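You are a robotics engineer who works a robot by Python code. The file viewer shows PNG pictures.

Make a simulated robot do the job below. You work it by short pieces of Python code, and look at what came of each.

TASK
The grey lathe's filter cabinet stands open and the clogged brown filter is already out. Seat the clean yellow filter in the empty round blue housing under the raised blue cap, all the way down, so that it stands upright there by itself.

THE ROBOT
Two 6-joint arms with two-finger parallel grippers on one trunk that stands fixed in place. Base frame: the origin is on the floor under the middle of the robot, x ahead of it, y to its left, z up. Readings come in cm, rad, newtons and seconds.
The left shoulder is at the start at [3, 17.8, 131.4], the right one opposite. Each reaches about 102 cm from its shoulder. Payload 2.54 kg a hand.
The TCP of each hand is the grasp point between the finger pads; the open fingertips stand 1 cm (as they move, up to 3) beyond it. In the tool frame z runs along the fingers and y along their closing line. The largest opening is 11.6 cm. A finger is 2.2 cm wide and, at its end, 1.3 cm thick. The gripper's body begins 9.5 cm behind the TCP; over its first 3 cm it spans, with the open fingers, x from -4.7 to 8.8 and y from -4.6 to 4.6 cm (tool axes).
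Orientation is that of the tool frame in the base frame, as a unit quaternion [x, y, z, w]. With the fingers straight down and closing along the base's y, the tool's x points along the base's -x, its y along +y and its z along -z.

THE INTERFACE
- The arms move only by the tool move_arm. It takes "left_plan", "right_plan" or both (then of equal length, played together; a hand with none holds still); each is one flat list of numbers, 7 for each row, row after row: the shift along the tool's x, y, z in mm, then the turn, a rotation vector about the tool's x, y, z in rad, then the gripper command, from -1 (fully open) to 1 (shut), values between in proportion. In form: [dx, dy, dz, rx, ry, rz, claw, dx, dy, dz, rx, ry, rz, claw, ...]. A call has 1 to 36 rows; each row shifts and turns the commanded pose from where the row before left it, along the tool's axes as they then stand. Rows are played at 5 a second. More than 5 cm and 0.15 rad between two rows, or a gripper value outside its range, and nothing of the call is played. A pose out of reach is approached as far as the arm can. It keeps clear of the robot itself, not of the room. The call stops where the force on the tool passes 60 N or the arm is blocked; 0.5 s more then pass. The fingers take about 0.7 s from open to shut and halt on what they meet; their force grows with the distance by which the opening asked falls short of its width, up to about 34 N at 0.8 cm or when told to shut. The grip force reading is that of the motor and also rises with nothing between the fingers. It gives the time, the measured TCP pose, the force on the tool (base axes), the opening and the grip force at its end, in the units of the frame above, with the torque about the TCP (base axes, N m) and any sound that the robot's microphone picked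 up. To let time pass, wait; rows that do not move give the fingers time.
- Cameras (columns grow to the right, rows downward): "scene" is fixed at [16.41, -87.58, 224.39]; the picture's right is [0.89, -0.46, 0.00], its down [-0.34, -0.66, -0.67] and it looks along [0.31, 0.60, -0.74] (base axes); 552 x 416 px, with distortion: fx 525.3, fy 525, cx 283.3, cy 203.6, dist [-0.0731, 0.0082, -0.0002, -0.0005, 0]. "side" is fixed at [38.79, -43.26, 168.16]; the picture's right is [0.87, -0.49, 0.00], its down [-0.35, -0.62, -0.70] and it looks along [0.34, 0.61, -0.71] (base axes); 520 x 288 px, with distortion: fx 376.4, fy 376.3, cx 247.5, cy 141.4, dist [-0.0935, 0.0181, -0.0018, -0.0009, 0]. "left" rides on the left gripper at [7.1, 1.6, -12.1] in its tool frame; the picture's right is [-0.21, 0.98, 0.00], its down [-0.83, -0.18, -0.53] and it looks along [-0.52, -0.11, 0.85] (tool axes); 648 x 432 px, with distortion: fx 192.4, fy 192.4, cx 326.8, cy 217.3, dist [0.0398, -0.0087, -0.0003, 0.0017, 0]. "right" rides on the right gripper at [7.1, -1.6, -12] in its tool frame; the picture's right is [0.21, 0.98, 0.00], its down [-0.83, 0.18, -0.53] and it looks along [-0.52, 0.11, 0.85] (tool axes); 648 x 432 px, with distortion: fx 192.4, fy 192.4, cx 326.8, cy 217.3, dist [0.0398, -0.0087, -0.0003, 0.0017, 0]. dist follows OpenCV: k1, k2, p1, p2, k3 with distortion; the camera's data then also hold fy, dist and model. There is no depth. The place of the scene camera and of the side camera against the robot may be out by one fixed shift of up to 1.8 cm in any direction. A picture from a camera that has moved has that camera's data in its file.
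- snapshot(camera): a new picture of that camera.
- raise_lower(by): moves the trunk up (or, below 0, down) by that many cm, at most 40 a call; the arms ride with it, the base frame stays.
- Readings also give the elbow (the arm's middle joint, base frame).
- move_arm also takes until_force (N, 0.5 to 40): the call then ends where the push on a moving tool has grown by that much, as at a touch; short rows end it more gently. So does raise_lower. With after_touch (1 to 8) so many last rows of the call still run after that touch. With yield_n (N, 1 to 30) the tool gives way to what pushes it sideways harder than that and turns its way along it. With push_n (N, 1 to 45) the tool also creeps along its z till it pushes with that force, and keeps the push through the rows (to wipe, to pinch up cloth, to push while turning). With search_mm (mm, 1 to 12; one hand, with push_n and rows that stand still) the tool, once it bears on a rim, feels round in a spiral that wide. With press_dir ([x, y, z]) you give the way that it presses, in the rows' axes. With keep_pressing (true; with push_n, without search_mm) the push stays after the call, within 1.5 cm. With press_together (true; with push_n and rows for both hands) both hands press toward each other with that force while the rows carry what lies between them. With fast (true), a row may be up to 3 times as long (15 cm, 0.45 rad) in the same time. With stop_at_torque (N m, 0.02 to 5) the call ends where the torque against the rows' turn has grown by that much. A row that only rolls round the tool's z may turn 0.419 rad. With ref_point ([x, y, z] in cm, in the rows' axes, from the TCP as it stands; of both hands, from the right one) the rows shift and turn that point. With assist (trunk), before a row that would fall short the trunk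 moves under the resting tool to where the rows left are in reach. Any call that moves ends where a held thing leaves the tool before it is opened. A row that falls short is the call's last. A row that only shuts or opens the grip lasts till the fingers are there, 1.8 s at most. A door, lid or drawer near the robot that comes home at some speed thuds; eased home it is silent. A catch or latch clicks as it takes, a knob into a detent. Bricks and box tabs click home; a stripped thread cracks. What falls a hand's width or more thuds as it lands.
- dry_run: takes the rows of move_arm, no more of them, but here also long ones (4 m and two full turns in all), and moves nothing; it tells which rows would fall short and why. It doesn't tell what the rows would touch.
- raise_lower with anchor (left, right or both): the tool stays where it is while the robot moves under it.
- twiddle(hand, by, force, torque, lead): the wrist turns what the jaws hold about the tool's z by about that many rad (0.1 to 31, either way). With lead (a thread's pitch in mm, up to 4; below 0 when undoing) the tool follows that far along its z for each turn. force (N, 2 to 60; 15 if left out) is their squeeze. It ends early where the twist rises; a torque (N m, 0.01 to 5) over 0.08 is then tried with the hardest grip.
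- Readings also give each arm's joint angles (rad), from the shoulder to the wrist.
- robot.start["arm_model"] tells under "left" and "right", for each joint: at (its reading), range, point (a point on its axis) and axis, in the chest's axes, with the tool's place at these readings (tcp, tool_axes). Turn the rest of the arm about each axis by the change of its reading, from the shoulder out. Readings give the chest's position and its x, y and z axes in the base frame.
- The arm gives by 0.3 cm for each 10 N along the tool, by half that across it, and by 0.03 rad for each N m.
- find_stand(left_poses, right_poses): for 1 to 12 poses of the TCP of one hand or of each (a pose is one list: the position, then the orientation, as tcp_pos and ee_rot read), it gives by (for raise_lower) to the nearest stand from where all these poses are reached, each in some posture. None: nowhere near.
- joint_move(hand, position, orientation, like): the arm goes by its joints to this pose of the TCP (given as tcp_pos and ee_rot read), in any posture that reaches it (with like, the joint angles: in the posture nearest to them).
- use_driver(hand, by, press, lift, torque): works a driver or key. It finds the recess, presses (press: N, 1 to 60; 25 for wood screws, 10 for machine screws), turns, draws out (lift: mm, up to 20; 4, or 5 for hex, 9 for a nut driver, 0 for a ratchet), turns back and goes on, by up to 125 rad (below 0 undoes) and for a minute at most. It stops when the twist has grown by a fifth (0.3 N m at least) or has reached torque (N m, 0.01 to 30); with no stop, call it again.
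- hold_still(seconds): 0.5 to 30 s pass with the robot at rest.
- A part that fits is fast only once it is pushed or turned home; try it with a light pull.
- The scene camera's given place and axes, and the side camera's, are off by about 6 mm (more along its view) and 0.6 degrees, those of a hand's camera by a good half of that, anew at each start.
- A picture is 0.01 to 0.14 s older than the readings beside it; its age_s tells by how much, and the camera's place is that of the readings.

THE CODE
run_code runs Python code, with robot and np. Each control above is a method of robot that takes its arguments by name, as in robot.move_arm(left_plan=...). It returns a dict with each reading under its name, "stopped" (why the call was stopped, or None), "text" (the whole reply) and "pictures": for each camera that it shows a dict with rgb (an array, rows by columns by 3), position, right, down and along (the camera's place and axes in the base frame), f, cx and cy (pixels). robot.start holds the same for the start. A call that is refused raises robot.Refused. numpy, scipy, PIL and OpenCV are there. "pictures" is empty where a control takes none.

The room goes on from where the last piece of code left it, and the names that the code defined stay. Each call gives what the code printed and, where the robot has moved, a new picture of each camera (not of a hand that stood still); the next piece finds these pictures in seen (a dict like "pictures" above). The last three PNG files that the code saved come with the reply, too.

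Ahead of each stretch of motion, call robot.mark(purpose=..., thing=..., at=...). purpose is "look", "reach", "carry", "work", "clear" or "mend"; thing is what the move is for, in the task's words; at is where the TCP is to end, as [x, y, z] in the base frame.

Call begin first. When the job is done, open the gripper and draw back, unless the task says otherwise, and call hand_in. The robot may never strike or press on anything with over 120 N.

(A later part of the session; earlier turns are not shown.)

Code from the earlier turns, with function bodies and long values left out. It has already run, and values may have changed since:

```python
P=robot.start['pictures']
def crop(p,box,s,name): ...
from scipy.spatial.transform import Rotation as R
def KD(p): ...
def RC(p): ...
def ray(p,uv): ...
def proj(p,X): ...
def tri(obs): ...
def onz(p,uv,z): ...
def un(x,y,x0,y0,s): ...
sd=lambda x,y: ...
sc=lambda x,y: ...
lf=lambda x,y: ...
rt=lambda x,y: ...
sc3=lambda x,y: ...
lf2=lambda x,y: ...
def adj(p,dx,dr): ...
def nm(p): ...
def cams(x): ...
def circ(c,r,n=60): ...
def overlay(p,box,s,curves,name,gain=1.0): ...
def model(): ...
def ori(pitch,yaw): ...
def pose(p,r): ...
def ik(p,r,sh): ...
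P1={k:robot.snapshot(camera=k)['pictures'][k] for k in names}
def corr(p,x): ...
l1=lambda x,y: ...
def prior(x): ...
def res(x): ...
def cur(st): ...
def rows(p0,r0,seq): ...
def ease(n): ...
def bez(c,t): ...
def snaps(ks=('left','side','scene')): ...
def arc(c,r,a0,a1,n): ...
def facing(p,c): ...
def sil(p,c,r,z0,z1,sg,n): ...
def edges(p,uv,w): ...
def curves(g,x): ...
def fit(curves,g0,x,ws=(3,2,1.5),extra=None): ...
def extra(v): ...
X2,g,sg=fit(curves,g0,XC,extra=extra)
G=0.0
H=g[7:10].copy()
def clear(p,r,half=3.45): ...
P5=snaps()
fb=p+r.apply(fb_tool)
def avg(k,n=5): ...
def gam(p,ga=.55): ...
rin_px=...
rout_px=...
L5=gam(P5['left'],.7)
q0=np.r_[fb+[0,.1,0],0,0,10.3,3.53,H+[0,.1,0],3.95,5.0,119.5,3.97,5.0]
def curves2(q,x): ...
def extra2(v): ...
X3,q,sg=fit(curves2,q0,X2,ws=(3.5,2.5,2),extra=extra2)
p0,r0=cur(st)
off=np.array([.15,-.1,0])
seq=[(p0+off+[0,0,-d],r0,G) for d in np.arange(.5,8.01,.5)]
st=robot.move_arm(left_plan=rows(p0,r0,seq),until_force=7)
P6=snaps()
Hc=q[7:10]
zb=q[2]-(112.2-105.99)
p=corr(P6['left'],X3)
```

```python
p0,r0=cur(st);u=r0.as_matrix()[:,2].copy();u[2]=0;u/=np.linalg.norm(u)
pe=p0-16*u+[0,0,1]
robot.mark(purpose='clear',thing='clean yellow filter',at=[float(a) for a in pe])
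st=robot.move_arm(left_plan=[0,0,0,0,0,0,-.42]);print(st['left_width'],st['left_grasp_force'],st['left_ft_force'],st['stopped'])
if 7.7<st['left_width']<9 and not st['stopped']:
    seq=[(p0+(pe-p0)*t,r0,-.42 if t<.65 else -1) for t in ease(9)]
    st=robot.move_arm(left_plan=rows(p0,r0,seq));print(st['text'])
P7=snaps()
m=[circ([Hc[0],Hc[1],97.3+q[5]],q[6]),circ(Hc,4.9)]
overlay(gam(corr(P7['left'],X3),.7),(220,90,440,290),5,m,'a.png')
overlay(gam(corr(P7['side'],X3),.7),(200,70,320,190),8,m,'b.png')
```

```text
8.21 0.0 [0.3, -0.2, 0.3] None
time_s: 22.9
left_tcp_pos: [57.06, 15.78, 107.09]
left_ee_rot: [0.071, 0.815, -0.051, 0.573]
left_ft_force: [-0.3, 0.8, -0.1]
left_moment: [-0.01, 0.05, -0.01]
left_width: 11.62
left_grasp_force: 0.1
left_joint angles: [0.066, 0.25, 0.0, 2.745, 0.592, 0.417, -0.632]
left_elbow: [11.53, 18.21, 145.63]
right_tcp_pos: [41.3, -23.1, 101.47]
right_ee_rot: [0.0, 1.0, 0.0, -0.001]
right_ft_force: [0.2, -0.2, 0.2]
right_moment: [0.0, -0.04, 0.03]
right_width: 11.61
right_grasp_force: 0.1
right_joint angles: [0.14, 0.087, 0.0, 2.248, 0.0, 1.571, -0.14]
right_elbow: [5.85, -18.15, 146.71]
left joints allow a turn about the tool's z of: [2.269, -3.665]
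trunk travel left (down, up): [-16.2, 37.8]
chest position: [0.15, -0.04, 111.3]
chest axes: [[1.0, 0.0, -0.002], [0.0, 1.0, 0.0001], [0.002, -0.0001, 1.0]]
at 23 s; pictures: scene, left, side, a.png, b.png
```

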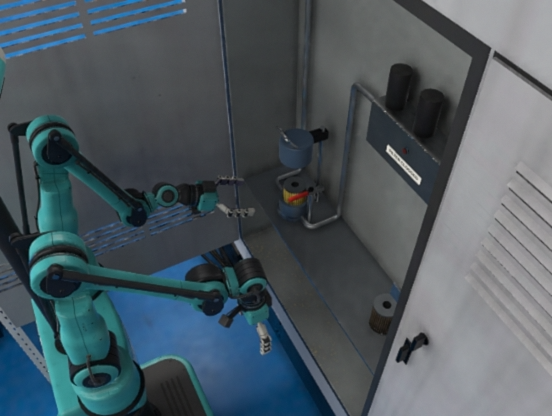

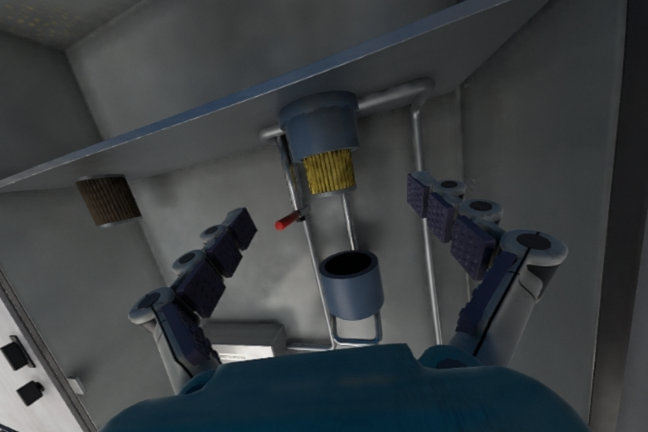

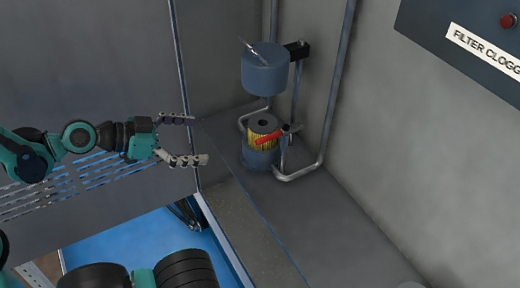

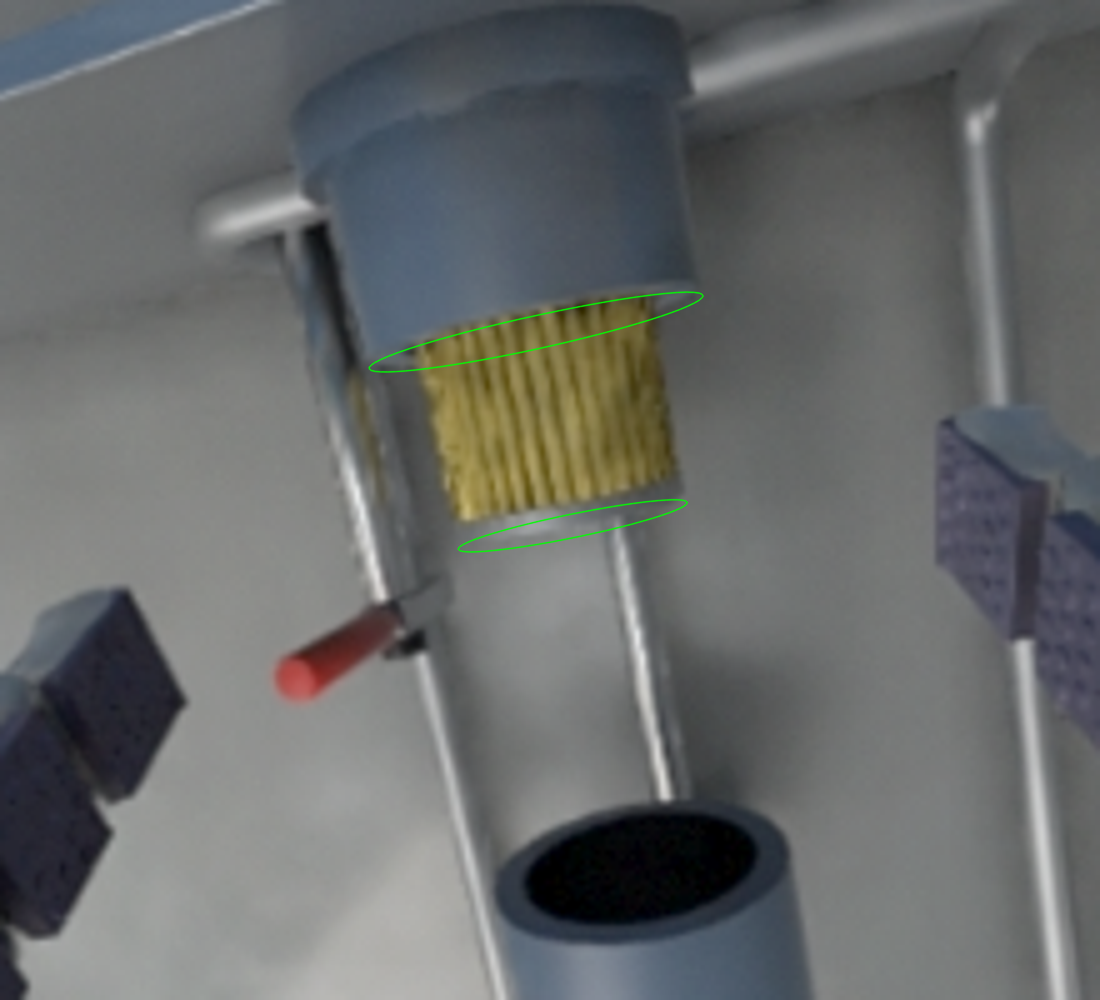

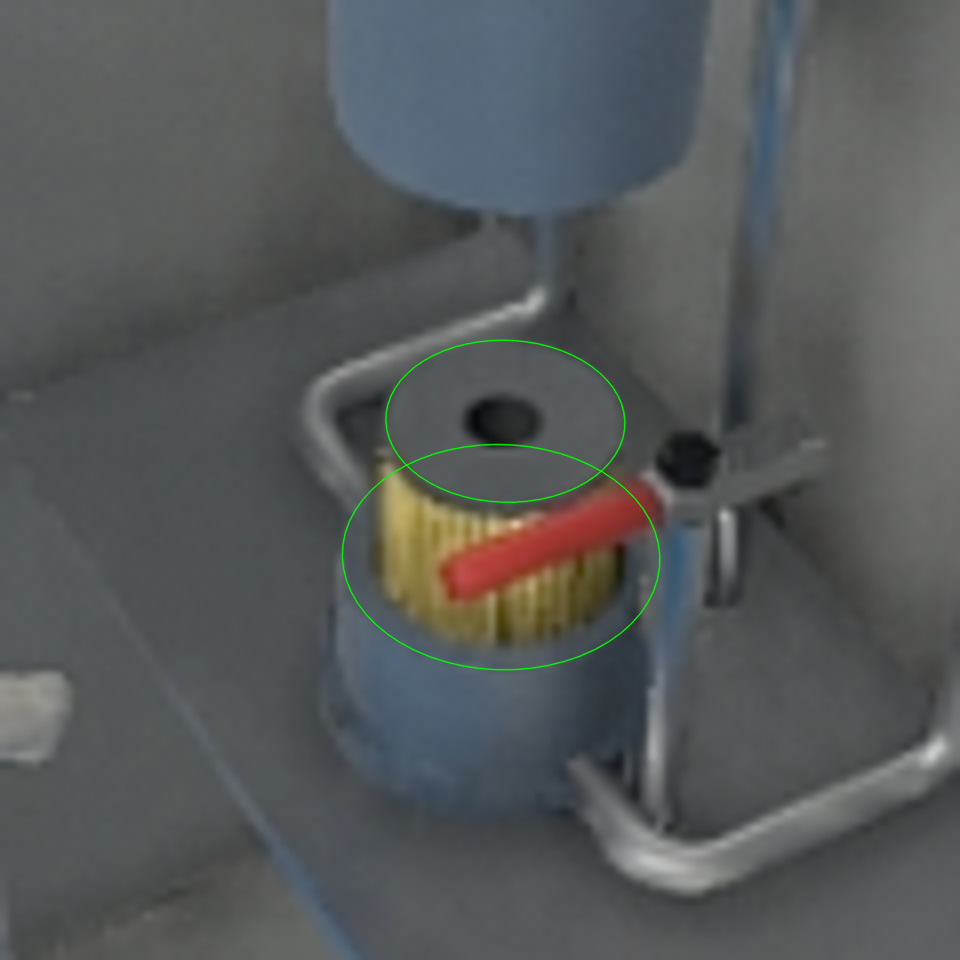

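Request:
hand_in()

```text
Handed in.
```

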